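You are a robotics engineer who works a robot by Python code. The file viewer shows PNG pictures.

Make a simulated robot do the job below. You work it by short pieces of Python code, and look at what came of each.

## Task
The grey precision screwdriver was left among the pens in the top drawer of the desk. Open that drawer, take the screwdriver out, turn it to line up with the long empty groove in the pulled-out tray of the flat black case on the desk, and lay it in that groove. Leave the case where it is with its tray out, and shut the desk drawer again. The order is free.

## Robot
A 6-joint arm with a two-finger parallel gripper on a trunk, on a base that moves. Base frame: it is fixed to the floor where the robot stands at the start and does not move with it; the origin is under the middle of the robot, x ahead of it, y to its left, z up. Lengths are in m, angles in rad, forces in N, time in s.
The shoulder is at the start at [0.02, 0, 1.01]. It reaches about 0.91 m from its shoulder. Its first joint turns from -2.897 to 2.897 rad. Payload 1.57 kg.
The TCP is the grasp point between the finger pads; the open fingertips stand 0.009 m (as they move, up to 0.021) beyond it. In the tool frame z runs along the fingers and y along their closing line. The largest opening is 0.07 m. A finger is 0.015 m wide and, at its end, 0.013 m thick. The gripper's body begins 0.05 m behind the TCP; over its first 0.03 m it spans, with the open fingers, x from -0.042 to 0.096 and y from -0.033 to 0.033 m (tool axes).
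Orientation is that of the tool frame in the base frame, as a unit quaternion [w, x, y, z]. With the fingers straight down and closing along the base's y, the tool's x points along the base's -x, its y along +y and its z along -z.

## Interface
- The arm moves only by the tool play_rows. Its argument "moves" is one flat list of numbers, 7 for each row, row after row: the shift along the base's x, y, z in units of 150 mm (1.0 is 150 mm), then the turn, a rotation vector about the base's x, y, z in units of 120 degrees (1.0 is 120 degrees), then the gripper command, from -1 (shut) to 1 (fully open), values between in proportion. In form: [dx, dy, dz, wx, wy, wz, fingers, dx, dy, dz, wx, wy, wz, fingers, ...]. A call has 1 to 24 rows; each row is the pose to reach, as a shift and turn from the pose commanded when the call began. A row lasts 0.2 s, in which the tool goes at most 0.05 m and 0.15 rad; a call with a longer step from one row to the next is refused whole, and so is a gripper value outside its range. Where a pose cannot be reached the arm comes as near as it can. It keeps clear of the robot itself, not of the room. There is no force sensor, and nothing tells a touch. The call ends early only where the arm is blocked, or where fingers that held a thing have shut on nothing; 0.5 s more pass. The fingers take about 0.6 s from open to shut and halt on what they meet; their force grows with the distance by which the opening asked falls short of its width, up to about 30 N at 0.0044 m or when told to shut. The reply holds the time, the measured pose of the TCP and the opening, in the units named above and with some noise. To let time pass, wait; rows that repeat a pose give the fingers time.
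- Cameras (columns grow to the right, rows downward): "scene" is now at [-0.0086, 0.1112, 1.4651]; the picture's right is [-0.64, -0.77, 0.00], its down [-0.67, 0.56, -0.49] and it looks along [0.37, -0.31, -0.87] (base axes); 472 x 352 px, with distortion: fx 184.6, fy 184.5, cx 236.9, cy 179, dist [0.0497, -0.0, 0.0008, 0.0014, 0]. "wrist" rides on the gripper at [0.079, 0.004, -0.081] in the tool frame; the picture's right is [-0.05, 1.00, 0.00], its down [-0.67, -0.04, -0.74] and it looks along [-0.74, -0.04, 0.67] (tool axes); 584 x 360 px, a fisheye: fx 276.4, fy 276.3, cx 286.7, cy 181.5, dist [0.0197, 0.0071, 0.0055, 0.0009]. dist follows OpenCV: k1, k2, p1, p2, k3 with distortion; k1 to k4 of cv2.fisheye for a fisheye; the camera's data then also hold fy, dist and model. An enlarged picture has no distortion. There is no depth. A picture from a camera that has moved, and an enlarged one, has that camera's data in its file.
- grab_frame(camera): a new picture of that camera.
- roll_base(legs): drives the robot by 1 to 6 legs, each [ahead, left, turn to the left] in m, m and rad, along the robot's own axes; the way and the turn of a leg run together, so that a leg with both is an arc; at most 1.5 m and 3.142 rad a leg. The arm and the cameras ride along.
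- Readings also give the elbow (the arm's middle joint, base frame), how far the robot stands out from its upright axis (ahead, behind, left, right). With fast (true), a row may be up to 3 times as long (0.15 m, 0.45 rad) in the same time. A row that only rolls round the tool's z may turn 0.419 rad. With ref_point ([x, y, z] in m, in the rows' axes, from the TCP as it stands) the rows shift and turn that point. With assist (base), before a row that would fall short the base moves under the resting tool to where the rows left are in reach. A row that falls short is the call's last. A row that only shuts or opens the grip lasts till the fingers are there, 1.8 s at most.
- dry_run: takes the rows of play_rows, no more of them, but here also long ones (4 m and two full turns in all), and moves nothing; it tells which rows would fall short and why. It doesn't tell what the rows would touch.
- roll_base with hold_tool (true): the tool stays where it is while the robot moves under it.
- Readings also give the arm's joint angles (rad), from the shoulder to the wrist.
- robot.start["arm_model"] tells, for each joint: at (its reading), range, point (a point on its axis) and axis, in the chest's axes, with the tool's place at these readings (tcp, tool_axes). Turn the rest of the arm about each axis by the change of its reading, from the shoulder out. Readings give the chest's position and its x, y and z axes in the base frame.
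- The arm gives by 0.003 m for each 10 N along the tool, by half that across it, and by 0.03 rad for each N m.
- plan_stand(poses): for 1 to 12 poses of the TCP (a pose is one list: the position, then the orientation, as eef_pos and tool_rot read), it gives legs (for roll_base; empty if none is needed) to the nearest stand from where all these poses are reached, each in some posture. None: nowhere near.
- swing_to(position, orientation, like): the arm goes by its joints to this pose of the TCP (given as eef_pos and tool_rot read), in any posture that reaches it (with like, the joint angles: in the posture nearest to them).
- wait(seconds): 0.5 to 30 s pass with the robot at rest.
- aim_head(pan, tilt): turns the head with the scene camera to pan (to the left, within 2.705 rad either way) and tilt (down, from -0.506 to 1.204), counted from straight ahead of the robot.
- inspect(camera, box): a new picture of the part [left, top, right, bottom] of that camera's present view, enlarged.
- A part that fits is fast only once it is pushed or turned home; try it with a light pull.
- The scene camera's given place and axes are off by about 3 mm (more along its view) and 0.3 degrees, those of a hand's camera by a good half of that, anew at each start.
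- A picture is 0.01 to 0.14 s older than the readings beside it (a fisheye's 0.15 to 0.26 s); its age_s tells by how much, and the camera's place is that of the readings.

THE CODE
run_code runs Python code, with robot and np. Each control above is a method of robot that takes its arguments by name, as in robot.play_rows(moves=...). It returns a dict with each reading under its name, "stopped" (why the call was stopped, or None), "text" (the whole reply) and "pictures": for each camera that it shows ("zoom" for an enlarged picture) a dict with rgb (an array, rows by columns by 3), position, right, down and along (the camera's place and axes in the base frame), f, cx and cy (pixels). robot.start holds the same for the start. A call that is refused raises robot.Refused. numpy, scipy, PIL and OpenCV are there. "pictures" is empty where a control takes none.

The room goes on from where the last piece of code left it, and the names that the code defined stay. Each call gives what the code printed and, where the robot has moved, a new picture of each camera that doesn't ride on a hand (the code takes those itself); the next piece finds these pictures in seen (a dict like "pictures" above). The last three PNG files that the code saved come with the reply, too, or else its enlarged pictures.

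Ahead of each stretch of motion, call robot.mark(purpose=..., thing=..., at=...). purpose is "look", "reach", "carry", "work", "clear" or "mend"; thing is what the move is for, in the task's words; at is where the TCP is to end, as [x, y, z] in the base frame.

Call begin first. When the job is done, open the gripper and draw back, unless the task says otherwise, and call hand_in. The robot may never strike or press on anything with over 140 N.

Request:
begin()

```text
The code runs in /workdir/runs/start0.
time_s: 0.0
eef_pos: [0.269, -0.3269, 1.0018]
tool_rot: [-0.001, 0.0, 1.0, 0.0]
width: 0.0695
joint angles: [0.922, 0.15, 0.0, 2.009, 0.0, 0.983, -0.922]
elbow: [0.0784, -0.0723, 1.3624]
robot x, y, heading: [0.0004, -0.0021, -0.003]
stands out: [0.366, 0.365, 0.328, 0.386]
chest position: [0.0012, -0.0013, 1.0073]
chest axes: [[1.0, 0.0, -0.0006], [0.0, 1.0, 0.0004], [0.0006, -0.0004, 1.0]]
head pan, tilt: [-0.695, 1.061]
at 0 s; pictures: scene
```

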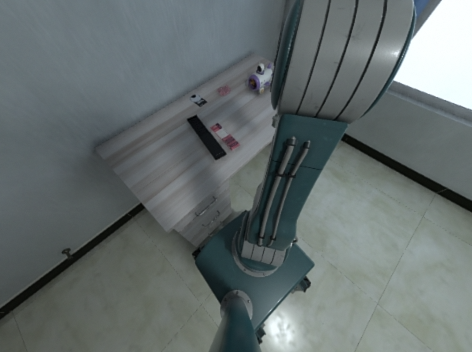

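```python
import json
from PIL import Image
s=robot.start
for k,v in s.items():
    if k not in('pictures',): print(k, v)
for k,p in s['pictures'].items():
    print(k,{a:b for a,b in p.items() if a!='rgb'})
r=robot.inspect(camera='scene',box=[80,40,300,260])
print(r['text'])
z0=r['pictures']['zoom']
print({a:b for a,b in z0.items() if a!='rgb'}, z0['rgb'].shape)
Image.fromarray(z0['rgb']).save('z0.png')
r=robot.grab_frame(camera='wrist')
w0=r['pictures']['wrist']
print({a:b for a,b in w0.items() if a!='rgb'})
Image.fromarray(w0['rgb']).save('w0.png')
```

```text
stopped None
text time_s: 0.0
eef_pos: [0.269, -0.3269, 1.0018]
tool_rot: [-0.001, 0.0, 1.0, 0.0]
width: 0.0695
joint angles: [0.922, 0.15, 0.0, 2.009, 0.0, 0.983, -0.922]
elbow: [0.0784, -0.0723, 1.3624]
robot x, y, heading: [0.0004, -0.0021, -0.003]
stands out: [0.366, 0.365, 0.328, 0.386]
chest position: [0.0012, -0.0013, 1.0073]
chest axes: [[1.0, 0.0, -0.0006], [0.0, 1.0, 0.0004], [0.0006, -0.0004, 1.0]]
head pan, tilt: [-0.695, 1.061]
time_s 0.0
eef_pos [0.269, -0.3269, 1.0018]
tool_rot [-0.001, 0.0, 1.0, 0.0]
width 0.0695
joint angles [0.922, 0.15, 0.0, 2.009, 0.0, 0.983, -0.922]
elbow [0.0784, -0.0723, 1.3624]
robot x, y, heading [0.0004, -0.0021, -0.003]
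stands out [0.366, 0.365, 0.328, 0.386]
chest position [0.0012, -0.0013, 1.0073]
chest axes [[1.0, 0.0, -0.0006], [0.0, 1.0, 0.0004], [0.0006, -0.0004, 1.0]]
head pan, tilt [-0.695, 1.061]
arm_model {'at': [0.92101, 0.14975, 0.0, 2.0094, -0.00017, 0.98227, -0.92084], 'range': [[-2.86234, 2.86234], [-1.46608, 2.05949], [0.0, 0.0], [0.03491, 2.56563], [-2.86234, 2.86234], [-2.00713, 2.00713], [-3.00197, 3.00197]], 'point': [[0.0195, 0.0003, -0.1664], [0.0194, 0.0004, 0.0011], [0.0291, -0.0125, 0.1086], [0.0746, -0.0724, 0.3536], [0.145, -0.1651, 0.3218], [0.2675, -0.3263, 0.1869], [0.2676, -0.3263, 0.1169]], 'axis': [[0.0006, -0.0004, -1.0], [0.7962, 0.6051, 0.0003], [0.0, 0.0, 0.0], [0.7962, 0.6051, 0.0003], [0.5037, -0.6625, -0.5544], [0.7961, 0.6052, 0.0001], [0.0005, -0.0006, -1.0]], 'slides': [False, False, False, False, False, False, False], 'tcp': [0.2677, -0.3264, -0.0042], 'tool_axes': [[-1.0, 0.0, -0.0005], [0.0, 1.0, -0.0006], [0.0005, -0.0006, -1.0]]}
scene {'position': array([-0.0086,  0.1112,  1.4651]), 'right': array([-6.396e-01, -7.687e-01,  1.000e-04]), 'down': array([-0.6715,  0.5586, -0.4869]), 'along': array([ 0.3742, -0.3114, -0.8735]), 'f': 184.6, 'cx': 236.9, 'cy': 179.0, 'fy': 184.5, 'dist': array([ 0.0497, -0.    ,  0.0008,  0.0014,  0.    ]), 'model': 'radial', 'age_s': 0.041}
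wrist {'position': array([ 0.1892, -0.3234,  1.0832]), 'right': array([5.300e-02, 9.986e-01, 5.000e-04]), 'down': array([ 0.6663, -0.0358,  0.7448]), 'along': array([ 0.7439, -0.0392, -0.6672]), 'f': 276.4, 'cx': 286.7, 'cy': 181.5, 'fy': 276.3, 'dist': array([0.0197, 0.0071, 0.0055, 0.0009]), 'model': 'fisheye', 'age_s': 0.182}
1.63 times; it has an f, cx and cy of its own
{'position': array([-0.0086,  0.1112,  1.4651]), 'right': array([-6.396e-01, -7.687e-01,  1.000e-04]), 'down': array([-0.6715,  0.5586, -0.4869]), 'along': array([ 0.3742, -0.3114, -0.8735]), 'f': 300.7, 'cx': 308.9, 'cy': 220.4, 'age_s': 0.041} (351, 472, 3)
{'position': array([ 0.1892, -0.3234,  1.0832]), 'right': array([5.300e-02, 9.986e-01, 5.000e-04]), 'down': array([ 0.6663, -0.0358,  0.7448]), 'along': array([ 0.7439, -0.0392, -0.6672]), 'f': 276.4, 'cx': 286.7, 'cy': 181.5, 'fy': 276.3, 'dist': array([0.0197, 0.0071, 0.0055, 0.0009]), 'model': 'fisheye', 'age_s': 0.182}
at 0 s; pictures: z0.png, w0.png
```

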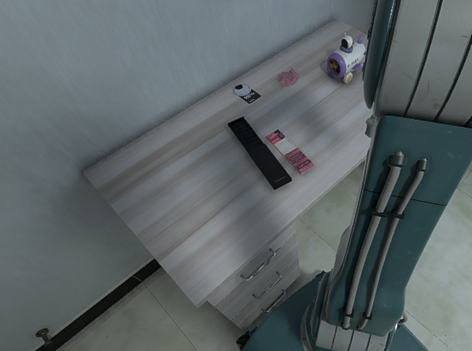

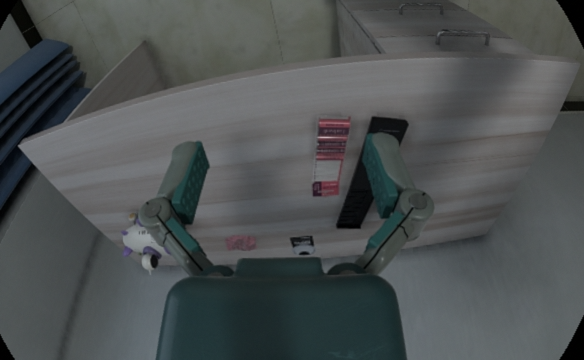

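```python
import cv2
from scipy.spatial.transform import Rotation as R
def ray(p,u,v):
    f=p['f'];fy=p.get('fy',f)
    K=np.array([[f,0,p['cx']],[0,fy,p['cy']],[0,0,1.]])
    pt=np.array([[[u,v]]],float)
    m=p.get('model')
    if m=='fisheye': x,y=cv2.fisheye.undistortPoints(pt,K,np.array(p['dist'],float)).ravel()
    elif m=='radial': x,y=cv2.undistortPoints(pt,K,np.array(p['dist'],float)).ravel()
    else: x,y=(u-p['cx'])/f,(v-p['cy'])/fy
    d=x*np.array(p['right'])+y*np.array(p['down'])+np.array(p['along'])
    return np.array(p['position']),d/np.linalg.norm(d)
def onz(p,u,v,z):
    o,d=ray(p,u,v);return o+d*(z-o[2])/d[2]
def onplane(p,u,v,n,c):
    o,d=ray(p,u,v);n=np.array(n);return o+d*(c-o@n)/(d@n)
def tri(*obs):
    A=np.zeros((3,3));b=np.zeros(3);rs=[]
    for p,u,v in obs:
        o,d=ray(p,u,v);M=np.eye(3)-np.outer(d,d);A+=M;b+=M@o;rs.append((o,M))
    X=np.linalg.solve(A,b)
    return X,[round(float(np.linalg.norm(M@(X-o))),4) for o,M in rs]
def proj(p,X):
    X=np.atleast_2d(X)-np.array(p['position'])
    c=np.stack([X@np.array(p['right']),X@np.array(p['down']),X@np.array(p['along'])],1)
    f=p['f'];fy=p.get('fy',f)
    K=np.array([[f,0,p['cx']],[0,fy,p['cy']],[0,0,1.]])
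    m=p.get('model')
    if m=='fisheye': return cv2.fisheye.projectPoints(c[None],np.zeros(3),np.zeros(3),K,np.array(p['dist'],float))[0].reshape(-1,2)
    return cv2.projectPoints(c,np.zeros(3),np.zeros(3),K,np.array(p['dist'],float) if m else None)[0].reshape(-1,2)
def save(p,name,s=2,gamma=1.0):
    im=p['rgb']
    if gamma!=1: im=(255*(im/255.)**gamma).astype(np.uint8)
    Image.fromarray(im).resize((im.shape[1]*s,im.shape[0]*s),Image.BICUBIC).save(name)
def zoom(cam,box,name=None,s=2,gamma=1.0):
    p=robot.inspect(camera=cam,box=[int(b) for b in box])['pictures']['zoom']
    if name: save(p,name,s,gamma)
    return p
np.set_printoptions(precision=4,suppress=True)
za=zoom('scene',[175,105,255,165],'a.png',gamma=0.6)
zb=zoom('scene',[165,180,245,240],'b.png',gamma=0.7)
zc=zoom('wrist',[380,0,520,86],'c.png',gamma=0.7)
```

```text
at 0 s; pictures: a.png, b.png, c.png
```

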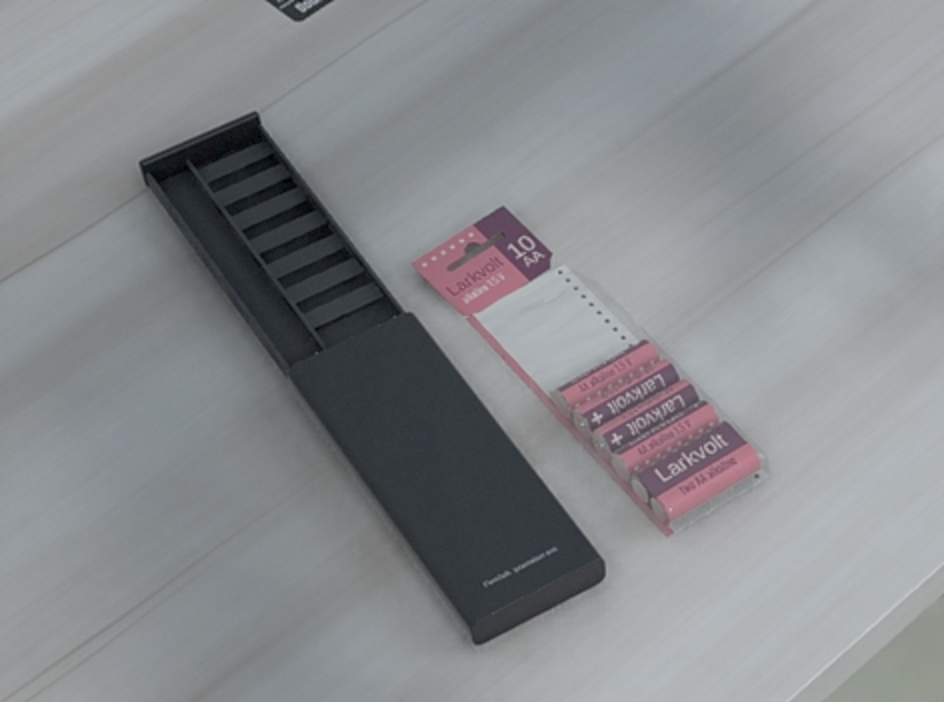

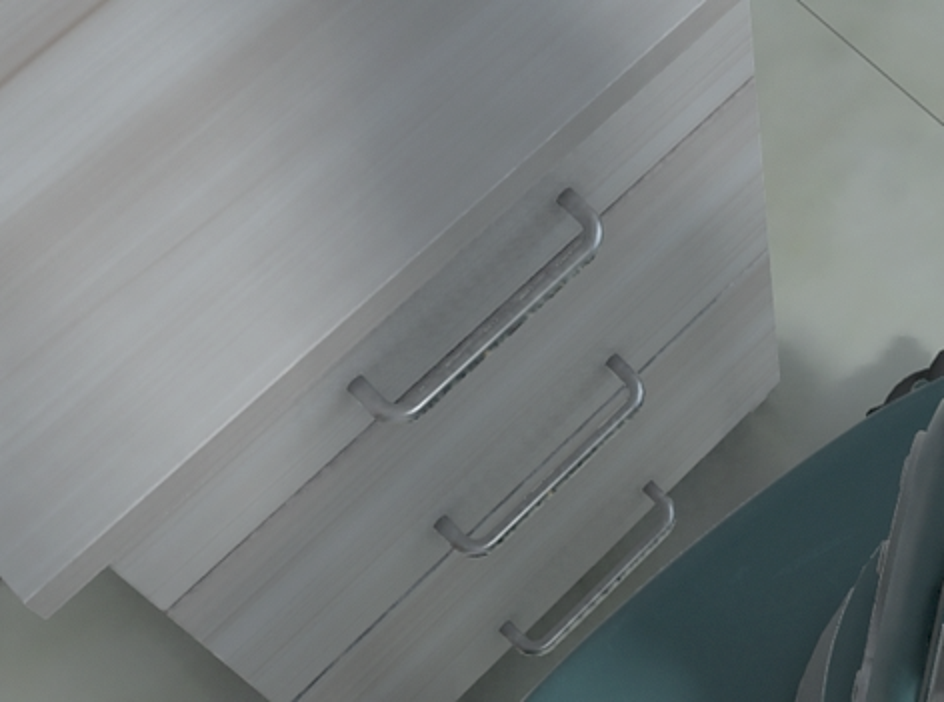

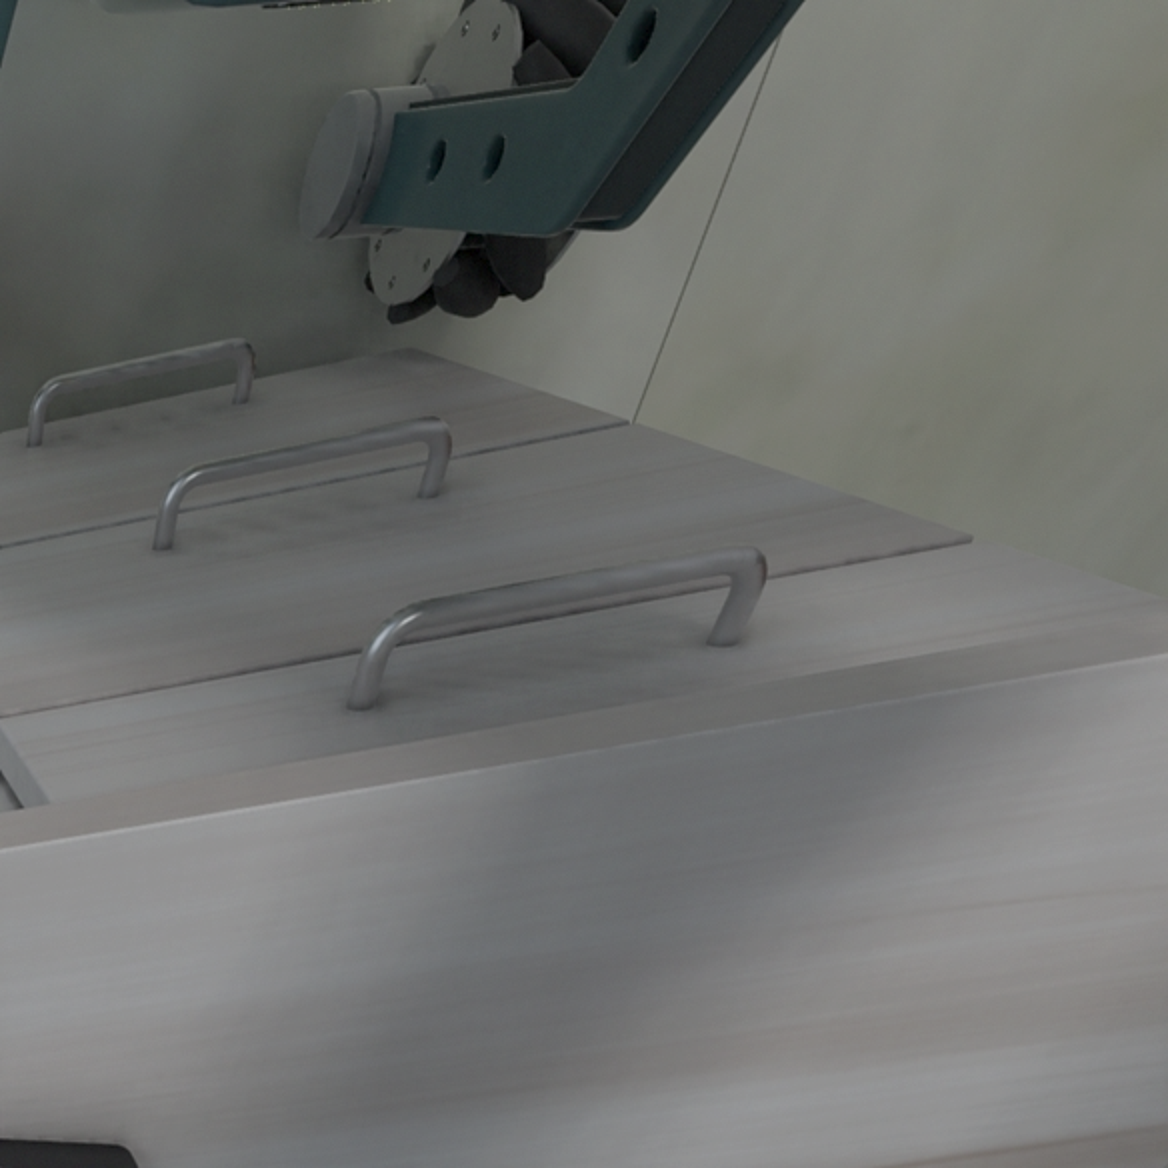

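```python
def h(p,u,v,s=2): return (p,(u+.5)/s-.5,(v+.5)/s-.5)
print('top handle base -y',tri(h(zb,566,196),h(zc,362,704)))
print('top handle base +y',tri(h(zb,357,385),h(zc,724,640)))
print('2 handle base -y',tri(h(zb,614,361),h(zc,162,546)))
print('2 handle base +y',tri(h(zb,442,523),h(zc,428,494)))
print('3 handle base -y',tri(h(zb,650,487),h(zc,34,443)))
print('3 handle base +y',tri(h(zb,507,628),h(zc,241,401)))
print('drawer1 low +y corner',tri(h(zb,166,611),h(zc,972,539)))
print('bar corner -y',tri(h(zb,592,236),h(zc,408,622)))
print('bar corner +y',tri(h(zb,400,412),h(zc,748,562)))
zd=zoom('wrist',[300,105,430,235],'a.png',gamma=0.6)
ze=zoom('wrist',[480,20,584,124],'b.png',gamma=0.7)
zf=zoom('scene',[130,130,330,330],'c.png',gamma=0.7)
```

```text
top handle base -y (array([ 0.3594, -0.0401,  0.5929]), [0.0038, 0.0038])
top handle base +y (array([0.3459, 0.0777, 0.5923]), [0.0039, 0.0039])
2 handle base -y (array([ 0.3582, -0.0413,  0.3791]), [0.0043, 0.0043])
2 handle base +y (array([0.3451, 0.0763, 0.3781]), [0.0047, 0.0047])
3 handle base -y (array([ 0.3567, -0.0423,  0.1499]), [0.0051, 0.0051])
3 handle base +y (array([0.3436, 0.0749, 0.1489]), [0.005, 0.005])
drawer1 low +y corner (array([0.3354, 0.1921, 0.5382]), [0.005, 0.005])
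bar corner -y (array([ 0.3343, -0.0371,  0.5967]), [0.0049, 0.0049])
bar corner +y (array([0.3234, 0.0703, 0.5934]), [0.0047, 0.0047])
at 0 s; pictures: a.png, b.png, c.png
```

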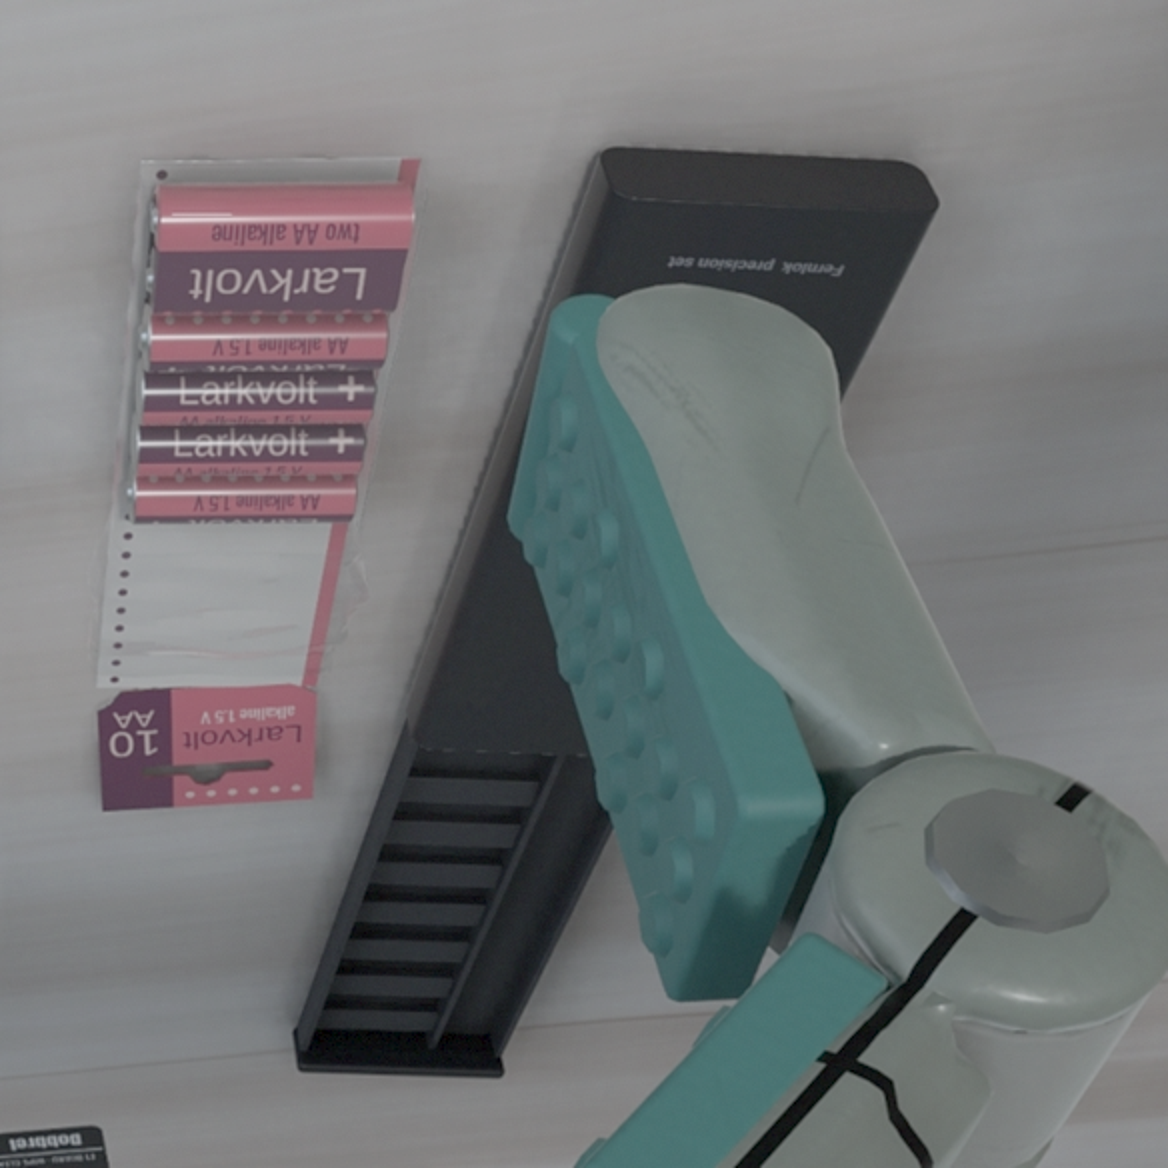

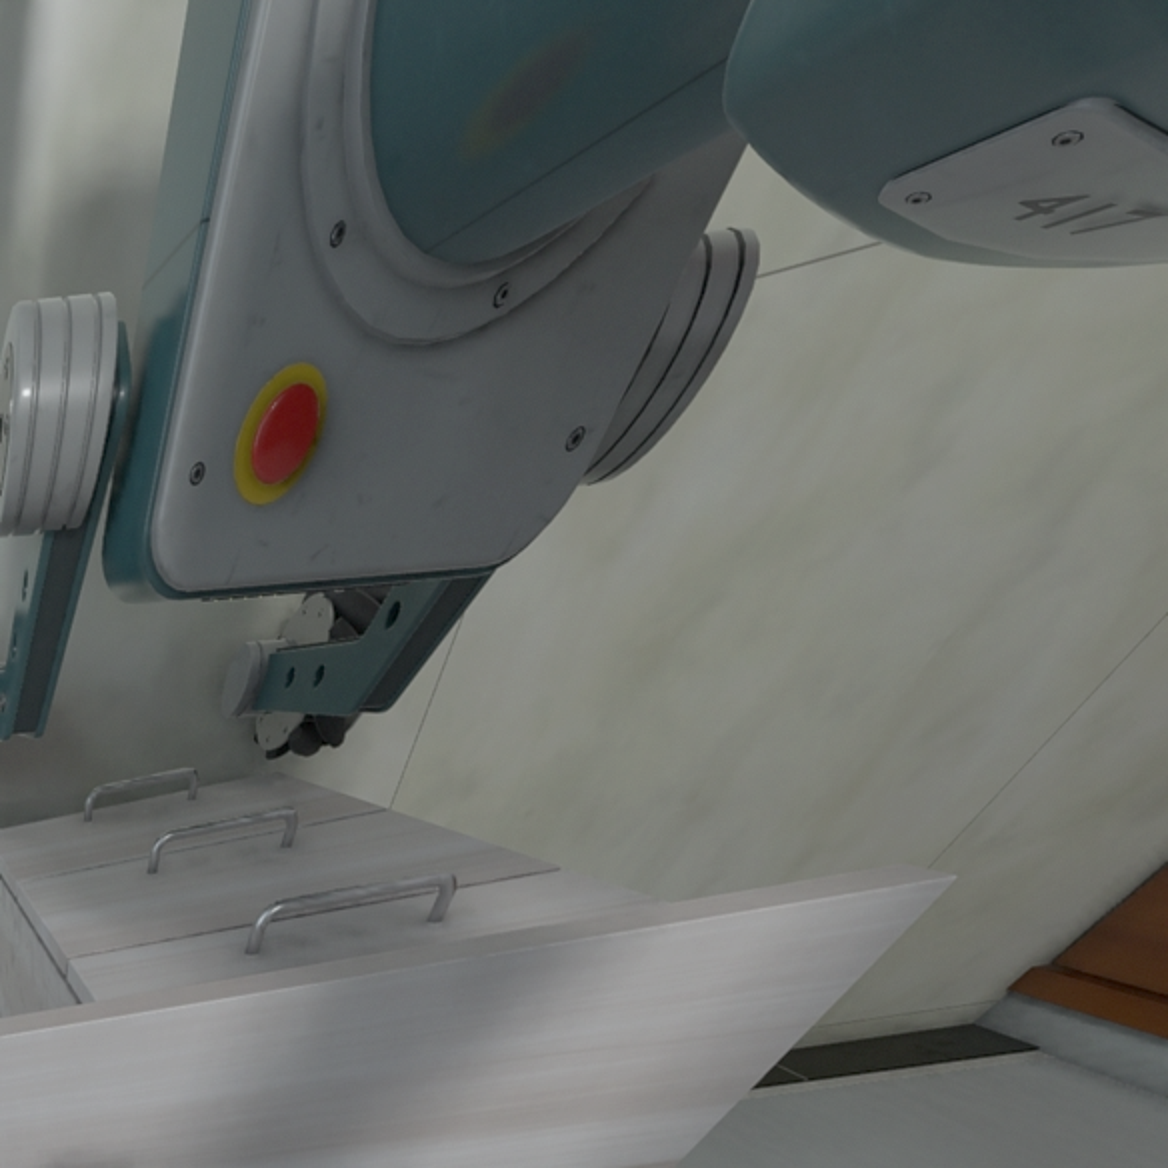

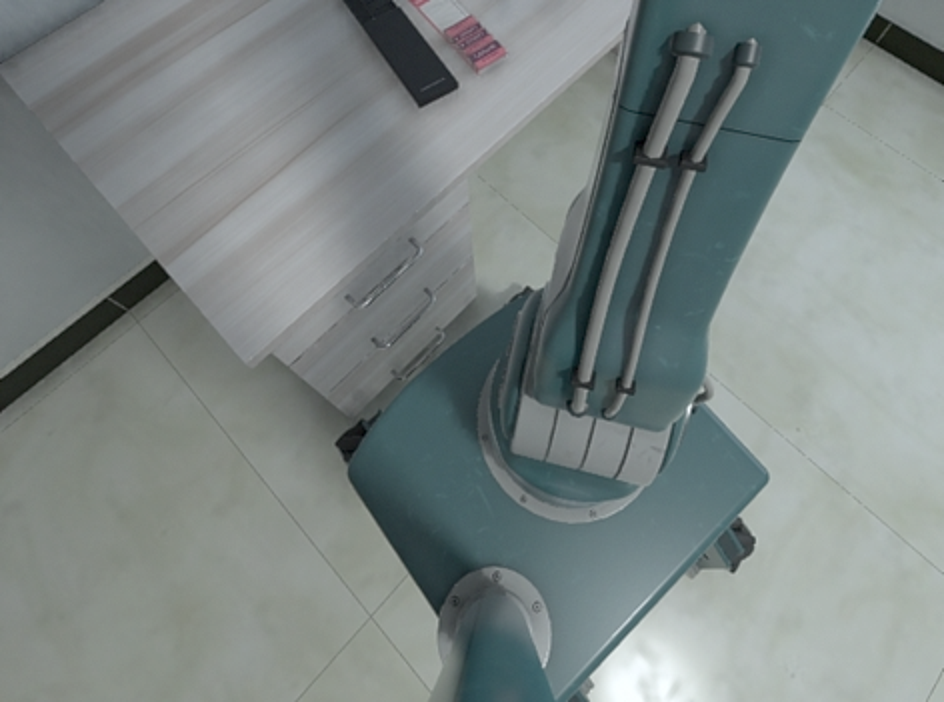

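```python
print('desk corner top',tri(h(zb,24,603),h(ze,956,877)))
print('desk corner bottom',tri(h(zb,48,619),h(ze,903,867)))
print('tray end top -y',tri(h(za,257,113),h(zd,299,1068)))
print('tray end top +y',tri(h(za,140,163),h(zd,503,1074)))
print('divider far',tri(h(za,188,162),h(zd,432,1046)))
print('divider near',tri(h(za,323,350),h(zd,559,757)))
print('sleeve top -y',tri(h(za,409,313),h(zd,415,748)))
print('F text',tri(h(za,485,584),h(zd,842,270)))
print('t text',tri(h(za,556,549),h(zd,670,262)))
print('card corner',tri(h(za,503,206),h(zd,104,810)))
print('card corner',tri(h(za,413,262),h(zd,313,798)))
print('card corner',tri(h(za,667,536),h(zd,421,159)))
save(s['pictures']['scene'],'a.png',3,0.8)
save(w0,'b.png',2,0.7)
print([m for m in dir(robot) if not m.startswith('_')])
```

```text
desk corner top (array([0.2998, 0.2116, 0.7239]), [0.0037, 0.0037])
desk corner bottom (array([0.2996, 0.211 , 0.7021]), [0.003, 0.003])
tray end top -y (array([ 0.7557, -0.2348,  0.737 ]), [0.0044, 0.0044])
tray end top +y (array([ 0.7616, -0.1741,  0.7378]), [0.0047, 0.0047])
divider far (array([ 0.7554, -0.1947,  0.731 ]), [0.0044, 0.0044])
divider near (array([ 0.6217, -0.1791,  0.7296]), [0.0026, 0.0026])
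sleeve top -y (array([ 0.6087, -0.2179,  0.7364]), [0.0031, 0.0031])
F text (array([ 0.4636, -0.1538,  0.7409]), [0.0034, 0.0034])
t text (array([ 0.4599, -0.1874,  0.7404]), [0.0031, 0.0031])
card corner (array([ 0.6414, -0.2936,  0.7276]), [0.004, 0.004])
card corner (array([ 0.6374, -0.2398,  0.7294]), [0.0042, 0.0042])
card corner (array([ 0.4453, -0.2345,  0.7244]), [0.0034, 0.0034])
['Refused', 'start']
at 0 s; pictures: a.png, b.png
```

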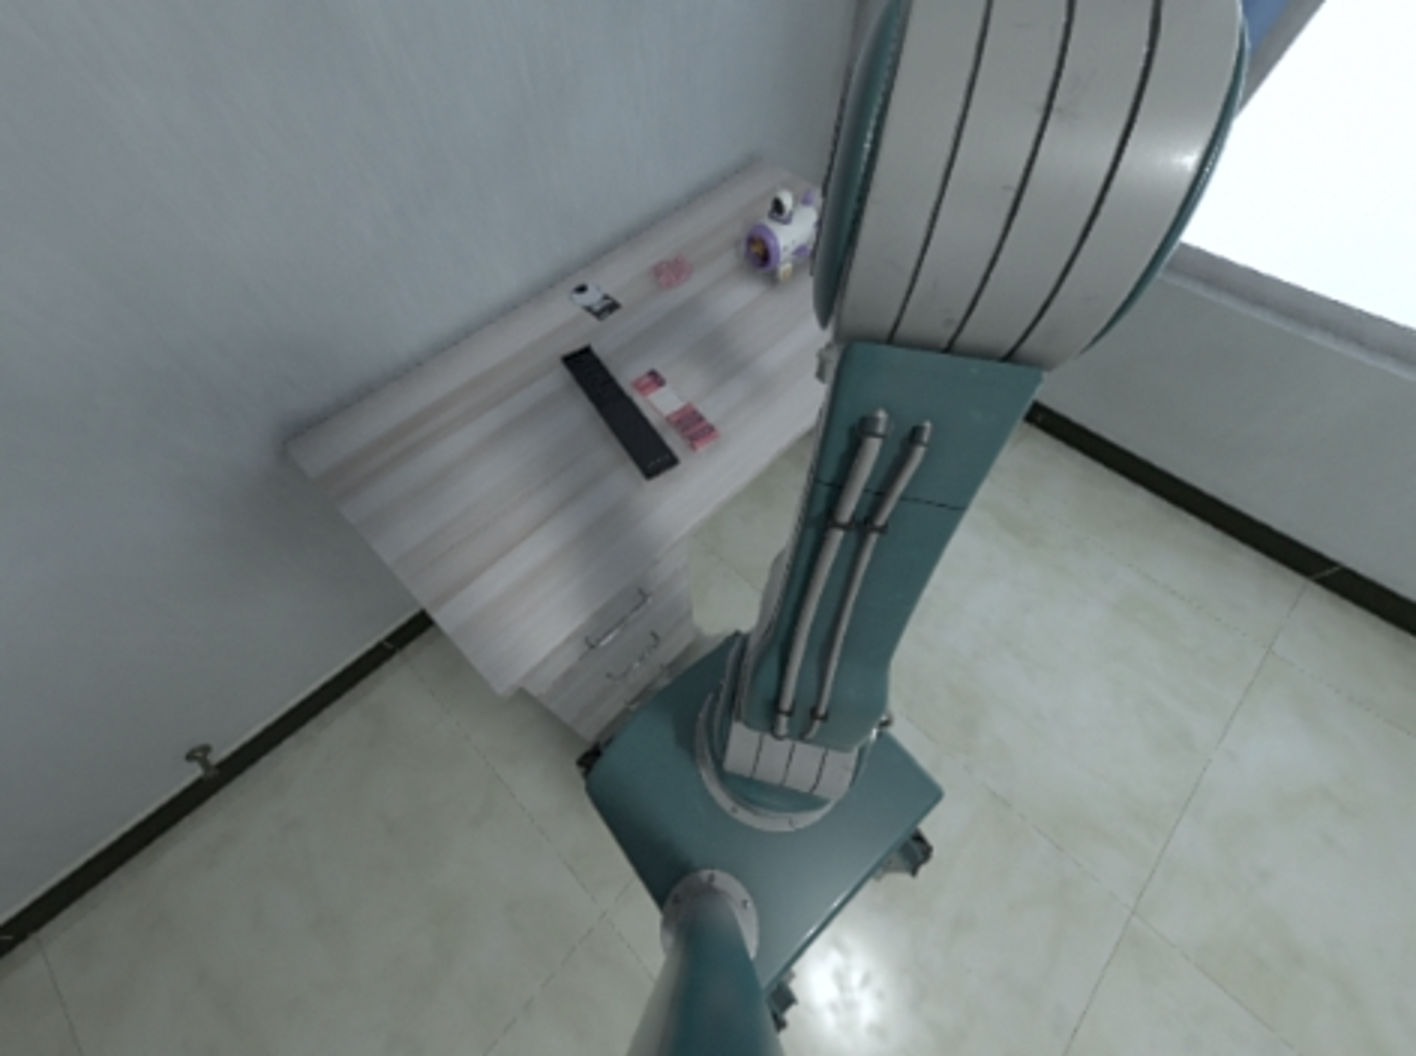

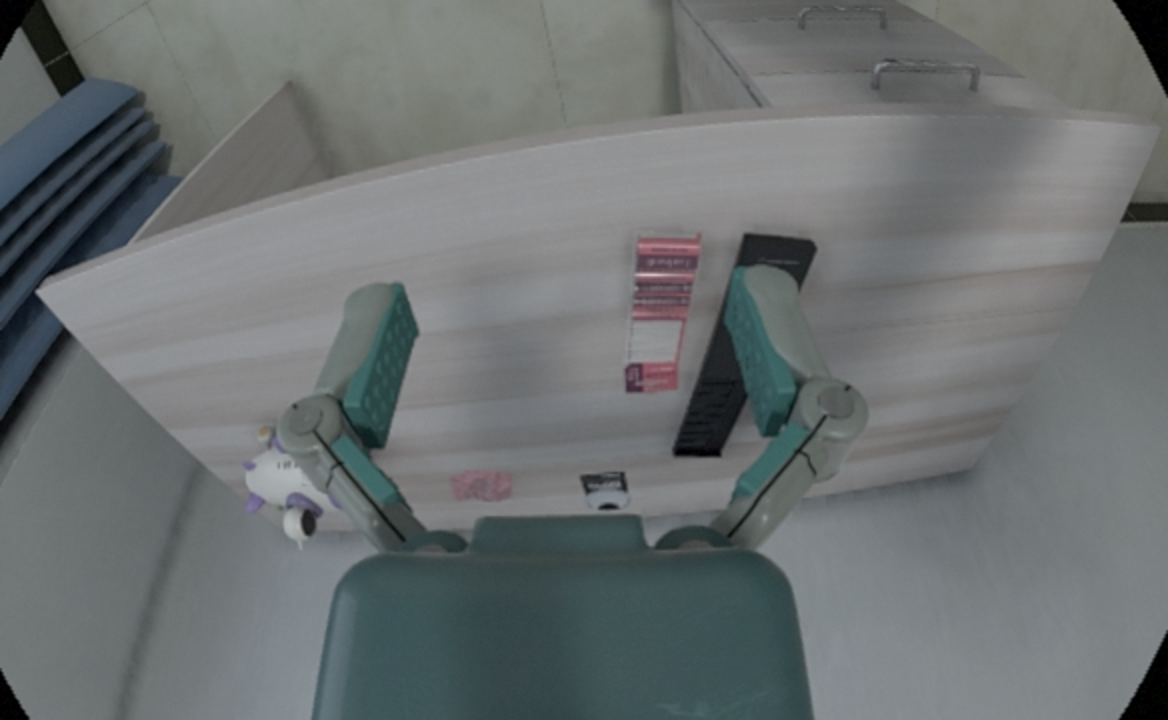

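```python
for z in (0.3,0.6,0.75,0.8,0.84):
    print(z,[onz(*h(zf,u,v),z)[:2] for u,v in [(348,475),(770,478),(590,522),(480,420),(495,625),(520,300)]])
for z in (0.05,0.1,0.2):
    print('wheel',z,[onz(*h(zf,u,v),z)[:2] for u,v in [(335,445),(755,540),(525,288),(590,690)]])
    print(' wr',[onz(*h(zc,u,v),z)[:2] for u,v in [(395,320),(530,298),(330,160)]])
sc=s['pictures']['scene']
print('desk corners',[onz(*h(sc,u,v,3),0.724) for u,v in [(285,447),(760,158),(503,697)]], onz(*h(w0,37,291),0.724))
print('right wall floor',[onz(*h(sc,u,v,3),0) for u,v in [(1030,422),(1410,650)]])
print('pedestal floor',[onz(*h(zf,u,v),0) for u,v in [(476,300),(352,420)]], onz(*h(w0,290,83),0))
n=np.array([np.cos(.114),np.sin(.114),0]); c=n@np.array([0.3527,0.0188,0.593])
for u,v in [(752,77),(768,252),(779,380),(166,611),(296,700),(110,568),(748,0)]:
    print((u,v),onplane(*h(zb,u,v),n,c))
for u,v in [(24,603),(200,447),(450,226),(703,0)]:
    print('edge',onz(*h(zb,u,v),0.724))
zg=zoom('scene',[180,200,330,350],'a.png',gamma=0.7)
zh=zoom('wrist',[300,0,420,70],'b.png',gamma=0.7)
```

```text
0.3 [array([0.221 , 0.2311]), array([-0.2152, -0.2864]), array([-0.0761, -0.0213]), array([0.1506, 0.0153]), array([-0.0841,  0.1775]), array([ 0.2652, -0.1714])]
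0.6 [array([0.1619, 0.2002]), array([-0.162, -0.184]), array([-0.0587,  0.0128]), array([0.1096, 0.04  ]), array([-0.0647,  0.1604]), array([ 0.1947, -0.0986])]
0.75 [array([0.1323, 0.1848]), array([-0.1354, -0.1328]), array([-0.05  ,  0.0299]), array([0.0891, 0.0523]), array([-0.0549,  0.1519]), array([ 0.1595, -0.0623])]
0.8 [array([0.1225, 0.1796]), array([-0.1266, -0.1157]), array([-0.0471,  0.0356]), array([0.0823, 0.0564]), array([-0.0517,  0.1491]), array([ 0.1477, -0.0501])]
0.84 [array([0.1146, 0.1755]), array([-0.1195, -0.1021]), array([-0.0448,  0.0401]), array([0.0768, 0.0597]), array([-0.0491,  0.1468]), array([ 0.1383, -0.0404])]
wheel 0.05 [array([0.3327, 0.2463]), array([-0.3094, -0.2661]), array([ 0.3379, -0.2587]), array([-0.2748,  0.1261])]
 wr [array([0.3197, 0.1973]), array([0.3138, 0.2763]), array([0.2467, 0.1277])]
wheel 0.1 [array([0.3206, 0.2416]), array([-0.2988, -0.2528]), array([ 0.3256, -0.2457]), array([-0.2654,  0.1256])]
 wr [array([0.3134, 0.1721]), array([0.3078, 0.2472]), array([0.2439, 0.1058])]
wheel 0.2 [array([0.2965, 0.232 ]), array([-0.2776, -0.2261]), array([ 0.3012, -0.2195]), array([-0.2466,  0.1245])]
 wr [array([0.3008, 0.1217]), array([0.2957, 0.1892]), array([0.2383, 0.0622])]
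desk corners [array([0.8881, 0.2754, 0.724 ]), array([ 1.038 , -0.9091,  0.724 ]), array([0.3006, 0.2095, 0.724 ])] [ 0.4312 -0.9567  0.724 ]
right wall floor [array([ 0.2796, -1.5176,  0.    ]), array([-0.7705, -1.5717,  0.    ])]
pedestal floor [array([ 0.4001, -0.1668,  0.    ]), array([0.3633, 0.1969, 0.    ])] [ 0.4852 -0.9342  0.    ]
(752, 77) [ 0.3719 -0.1489  0.5573]
(768, 252) [ 0.372  -0.1501  0.34  ]
(779, 380) [ 0.3721 -0.1506  0.1226]
(166, 611) [0.333  0.1911 0.5589]
(296, 700) [0.3339 0.183  0.3452]
(110, 568) [0.3328 0.1926 0.633 ]
(748, 0) [ 0.3721 -0.1503  0.6303]
edge [0.3037 0.2121 0.724 ]
edge [0.3122 0.1378 0.724 ]
edge [0.3252 0.0228 0.724 ]
edge [ 0.3406 -0.1074  0.724 ]
at 0 s; pictures: a.png, b.png
```

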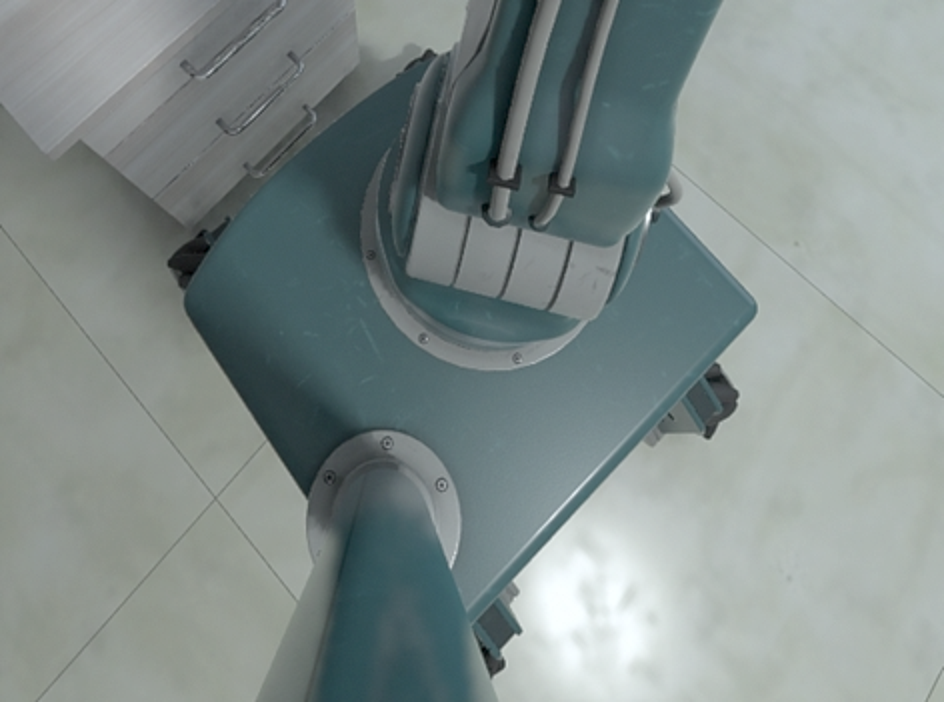

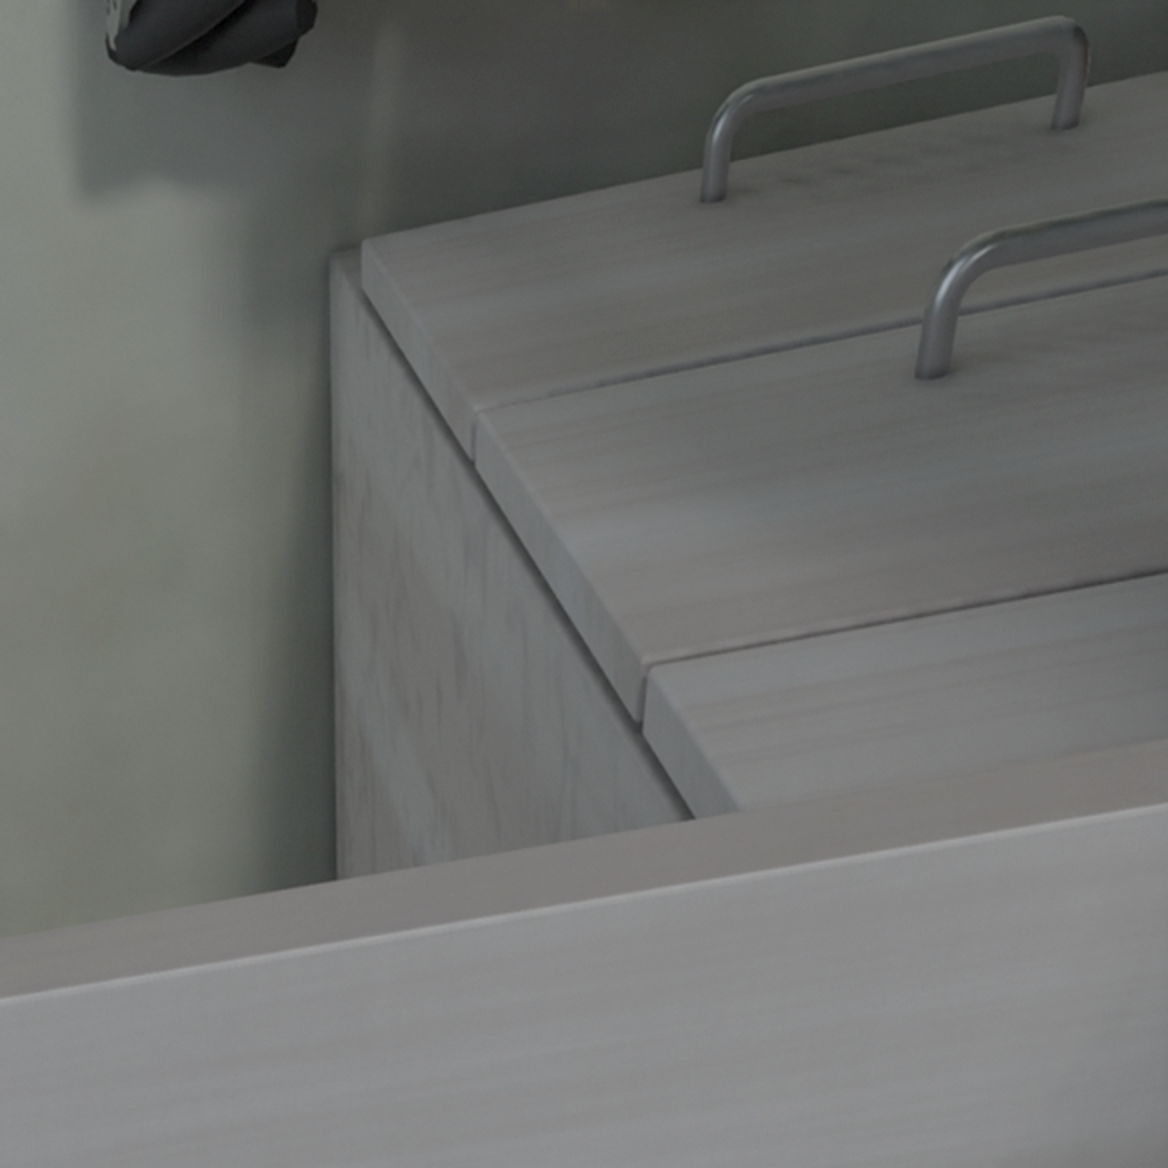

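```python
for z in (0.2,0.3,0.4,0.5,0.6,0.7,0.8):
    print(z,(proj(ze,[[0,0,z],[0.148,0,z],[0.12,0.18,z],[0.12,-0.116,z]])*2).round().tolist())
for z in (0.25,0.3,0.35):
    print(z,[onz(*h(ze,u,v),z)[:2] for u,v in [(160,590),(500,565),(400,340),(580,480),(285,432)]])
am=s['arm_model']
AT=np.array(am['at']);PT=np.array(am['point']);AX=np.array(am['axis']);RG=np.array(am['range'])
TCP0=np.array(am['tcp']);TA0=np.array(am['tool_axes']).T
def fk(q,full=False):
    Rm=np.eye(3);t=np.zeros(3);pts=[]
    for i in range(7):
        pts.append(Rm@PT[i]+t)
        if i==2: continue
        Ri=R.from_rotvec(AX[i]/np.linalg.norm(AX[i])*(q[i]-AT[i])).as_matrix()
        t=t+Rm@(PT[i]-Ri@PT[i]);Rm=Rm@Ri
    if full: return Rm@TCP0+t,Rm@TA0,pts
    return Rm@TCP0+t,Rm@TA0
from scipy.optimize import least_squares
IDX=[0,1,3,4,5,6]
def ik(pos,Rt,base,q0):
    Rb=R.from_euler('z',base[2]).as_matrix();o=np.array([base[0],base[1],1.0073])
    p=Rb.T@(np.array(pos)-o);Rr=Rb.T@Rt
    def f(x):
        q=np.zeros(7);q[IDX]=x;a,b=fk(q)
        return np.r_[a-p,0.3*R.from_matrix(b@Rr.T).as_rotvec()]
    r=least_squares(f,np.clip(np.array(q0)[IDX],RG[IDX,0]+1e-4,RG[IDX,1]-1e-4),bounds=(RG[IDX,0],RG[IDX,1]))
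    q=np.zeros(7);q[IDX]=r.x
    return q,np.linalg.norm(r.fun)
print(fk(s['joint angles']))
zi=zoom('wrist',[470,0,584,114],'a.png',gamma=0.7)
```

```text
0.2 [[287.0, 197.0], [207.0, 535.0], [439.0, 463.0], [82.0, 494.0]]
0.3 [[367.0, 118.0], [257.0, 521.0], [526.0, 437.0], [116.0, 474.0]]
0.4 [[483.0, 4.0], [324.0, 503.0], [645.0, 403.0], [161.0, 447.0]]
0.5 [[663.0, -174.0], [417.0, 478.0], [813.0, 355.0], [225.0, 409.0]]
0.6 [[986.0, -494.0], [553.0, 441.0], [1070.0, 281.0], [322.0, 352.0]]
0.7 [[1731.0, -1229.0], [776.0, 380.0], [1513.0, 154.0], [484.0, 256.0]]
0.8 [[5274.0, -4728.0], [1203.0, 264.0], [2458.0, -118.0], [814.0, 61.0]]
0.25 [array([ 0.1781, -0.0483]), array([0.1795, 0.2373]), array([0.0678, 0.0882]), array([0.1381, 0.2697]), array([0.1028, 0.0228])]
0.3 [array([ 0.1788, -0.0648]), array([0.1801, 0.2037]), array([0.0751, 0.0635]), array([0.1411, 0.2341]), array([0.108, 0.002])]
0.35 [array([ 0.1795, -0.0813]), array([0.1807, 0.17  ]), array([0.0823, 0.0388]), array([0.1442, 0.1985]), array([ 0.1132, -0.0188])]
(array([ 0.2674, -0.3266, -0.0042]), array([[-1.    , -0.0001,  0.0003],
       [-0.0001,  1.    , -0.0001],
       [-0.0003, -0.0001, -1.    ]]))
at 0 s; pictures: a.png
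```

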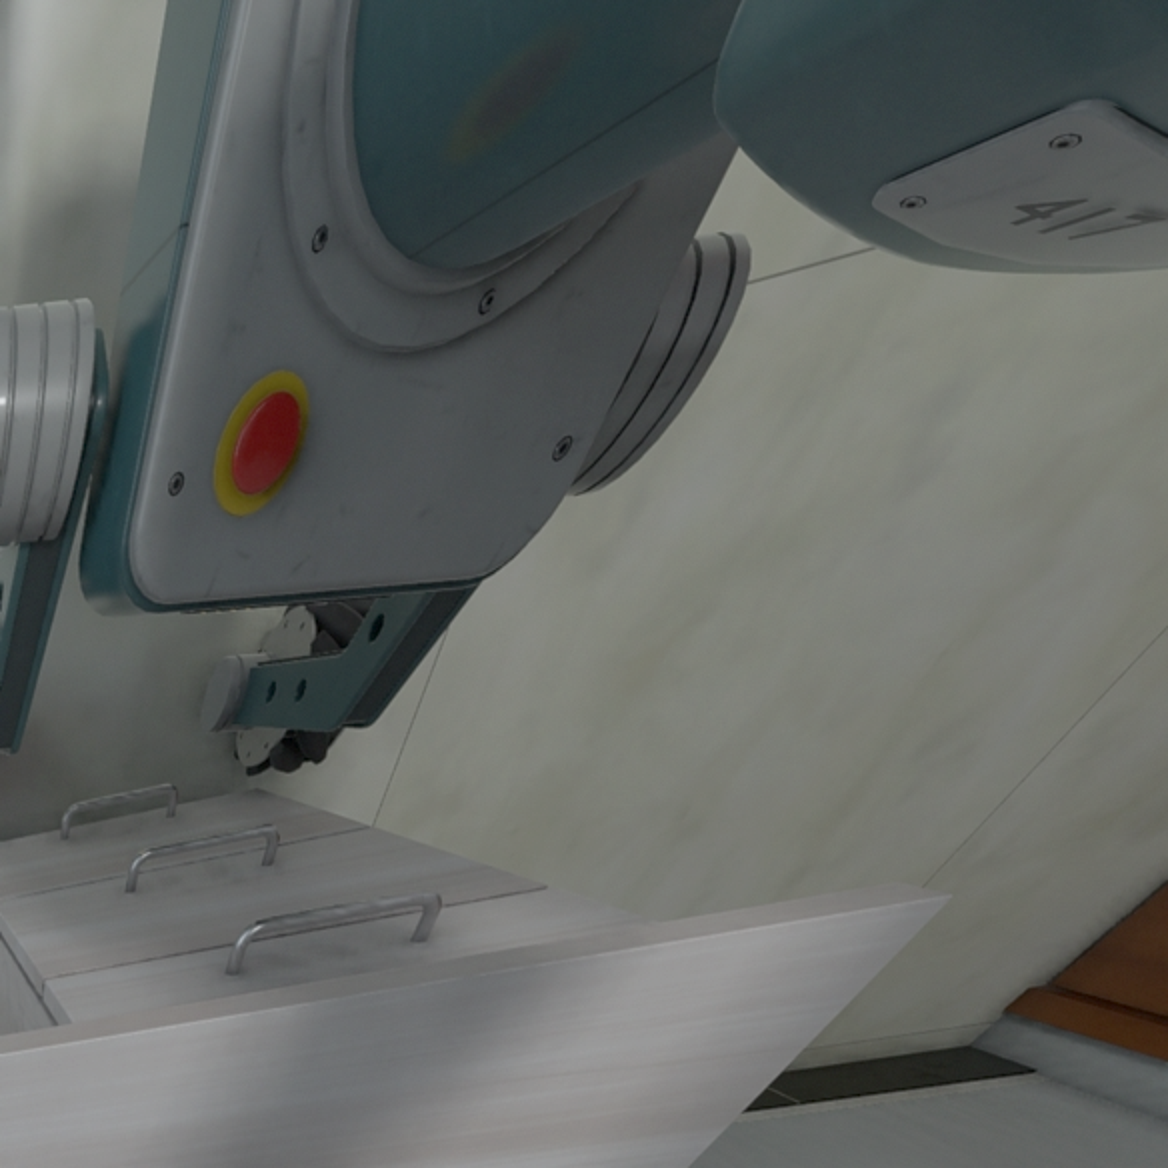

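```python
DA=0.114
n=np.array([np.cos(DA),np.sin(DA),0]);t=np.array([-np.sin(DA),np.cos(DA),0]);ez=np.array([0,0,1.])
def Rhandle(th,n=n,t=t):
    z=n*np.cos(th)-ez*np.sin(th);x=-t;return np.stack([x,np.cross(z,x),z],1)
def Rdown(a): # tool x points along -(cos a, sin a)
    x=-np.array([np.cos(a),np.sin(a),0]);z=-ez;return np.stack([x,np.cross(z,x),z],1)
H=np.array([0.325,0.016,0.594])
for base in [(0.10,-0.44,0.85),(0.09,-0.43,0.95)]:
    print(base);q=np.array([-.3,.8,0,1.7,1,1,0])
    for d in (0,0.1,0.2,0.3,0.36):
        q,e=ik(H-n*d,Rhandle(np.radians(25)),base,q);print(' handle',d,q,round(e,4))
    for p,a in [((0.69,-0.175,0.75),-0.116),((0.2,0.0,0.58),0.1),((0.25,0.15,0.58),1.6),((0.1,-0.12,0.58),0.8)]:
        q,e=ik(p,Rdown(a),base,s['joint angles']);print(' ',p,q,round(e,4))
```

```text
(0.1, -0.44, 0.85)
 handle 0 [-0.6258  1.4084  0.      1.6722 -1.7512  1.1219  1.5044] 0.0
 handle 0.1 [-0.8641  1.4044  0.      1.7014 -1.5245  1.1351  1.5311] 0.0
 handle 0.2 [-1.0993  1.4108  0.      1.6538 -1.2724  1.1551  1.4894] 0.0
 handle 0.3 [-1.3082  1.4341  0.      1.5279 -1.0317  1.221   1.4006] 0.0
 handle 0.36 [-1.4162  1.4623  0.      1.4114 -0.9071  1.2907  1.3384] 0.0
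  (0.69, -0.175, 0.75) [0.4412 1.0699 0.     1.2243 0.0002 0.848  0.5248] 0.0
  (0.2, 0.0, 0.58) [-0.5182  1.1548  0.      1.8473  0.0047  0.1397  1.2637] 0.0
  (0.25, 0.15, 0.58) [-0.4864  1.3568  0.      1.1997  0.0012  0.5853 -0.2646] 0.0
  (0.1, -0.12, 0.58) [-0.7624  1.1292  0.      2.2248 -0.0032 -0.2124  0.8157] 0.0
(0.09, -0.43, 0.95)
 handle 0 [-0.4954  1.4044  0.      1.7038 -1.7945  1.126   1.5345] 0.0
 handle 0.1 [-0.7397  1.4002  0.      1.7407 -1.5653  1.1337  1.5697] 0.0
 handle 0.2 [-0.9834  1.4044  0.      1.7011 -1.3058  1.1429  1.532 ] 0.0
 handle 0.3 [-1.2007  1.4227  0.      1.5841 -1.0536  1.1975  1.4413] 0.0
 handle 0.36 [-1.3127  1.4464  0.      1.4744 -0.9216  1.2613  1.3768] 0.0
  (0.69, -0.175, 0.75) [0.5645 1.0869 0.     1.1879 0.0001 0.8674 0.5015] 0.0
  (0.2, 0.0, 0.58) [-0.3864  1.1495  0.      1.875   0.0051  0.1174  1.2314] 0.0
  (0.25, 0.15, 0.58) [-0.3626  1.3406  0.      1.2422  0.0012  0.5592 -0.2882] 0.0
  (0.1, -0.12, 0.58) [-0.6247  1.1336  0.      2.254  -0.0027 -0.2458  0.7774] 0.0
at 0 s; pictures: none, as the robot has not moved
```

```python
def leg(cur,goal):
    th=goal[2]-cur[2];c,s_=np.cos(cur[2]),np.sin(cur[2])
    D=np.array([[c,s_],[-s_,c]])@(np.array(goal[:2])-np.array(cur[:2]))
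    M=np.eye(2) if abs(th)<1e-6 else np.array([[np.sin(th),-(1-np.cos(th))],[1-np.cos(th),np.sin(th)]])/th
    v=np.linalg.solve(M,D);return [float(v[0]),float(v[1]),float(th)]
L=leg(s['robot x, y, heading'],(0.095,-0.44,0.85));print(L)
robot.mark(purpose='reach',thing='handle of the top drawer',at=H.tolist())
r=robot.roll_base(legs=[L]);print(r['text']);last=r
w1=robot.grab_frame(camera='wrist')['pictures']['wrist'];save(w1,'a.png',2,0.7)
```

```text
[-0.09661657935194093, -0.4516594480228903, 0.853]
time_s: 3.2
eef_pos: [0.512, -0.4562, 1.0027]
tool_rot: [-0.001, -0.404, 0.915, 0.001]
width: 0.0695
joint angles: [0.922, 0.152, 0.0, 2.009, 0.0, 0.984, -0.92]
elbow: [0.1945, -0.4286, 1.3647]
robot x, y, heading: [0.089, -0.4352, 0.831]
stands out: [0.374, 0.366, 0.333, 0.386]
chest position: [0.0894, -0.4332, 1.0094]
chest axes: [[0.6746, 0.7382, -0.0007], [-0.7382, 0.6746, 0.0005], [0.0008, 0.0002, 1.0]]
head pan, tilt: [-0.695, 1.061]
at 3 s; pictures: scene, a.png
```

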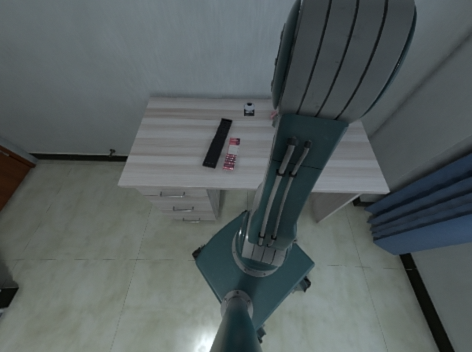

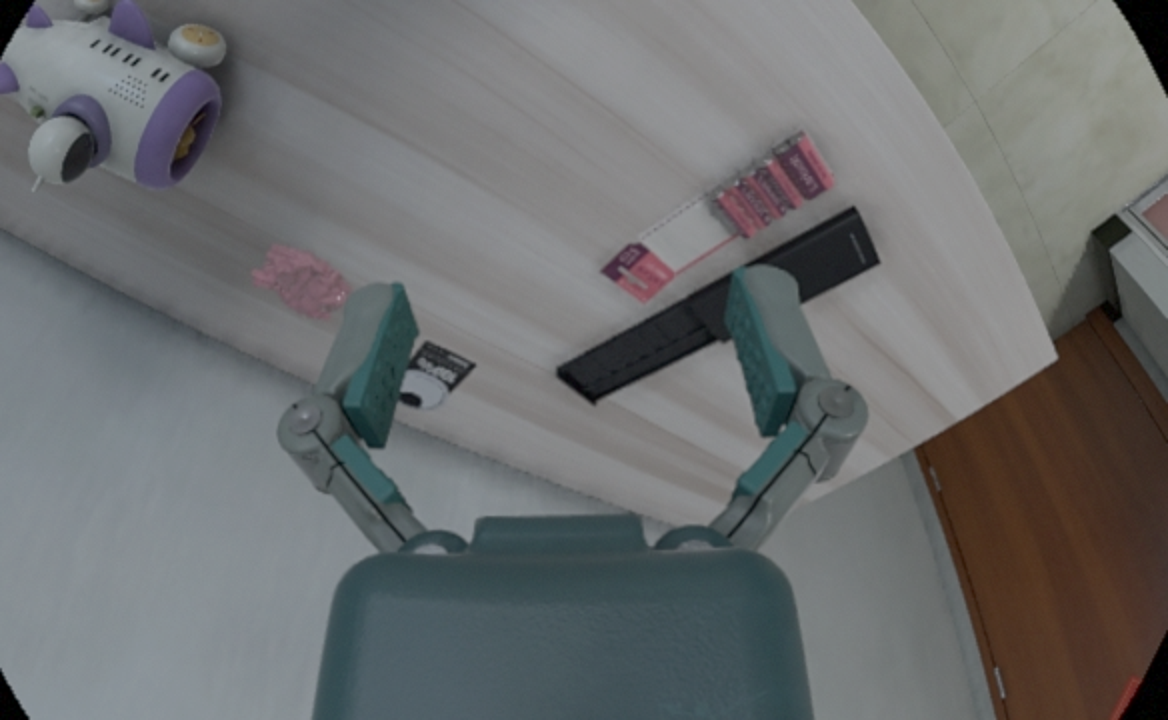

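```python
sc1=seen['scene']
ya=zoom('scene',[185,112,265,172],'a.png',gamma=0.6)
yb=zoom('scene',[140,172,220,232],'b.png',gamma=0.7)
yc=zoom('wrist',[270,110,375,215],'c.png',gamma=0.55)
```

```text
at 3 s; pictures: a.png, b.png, c.png
```

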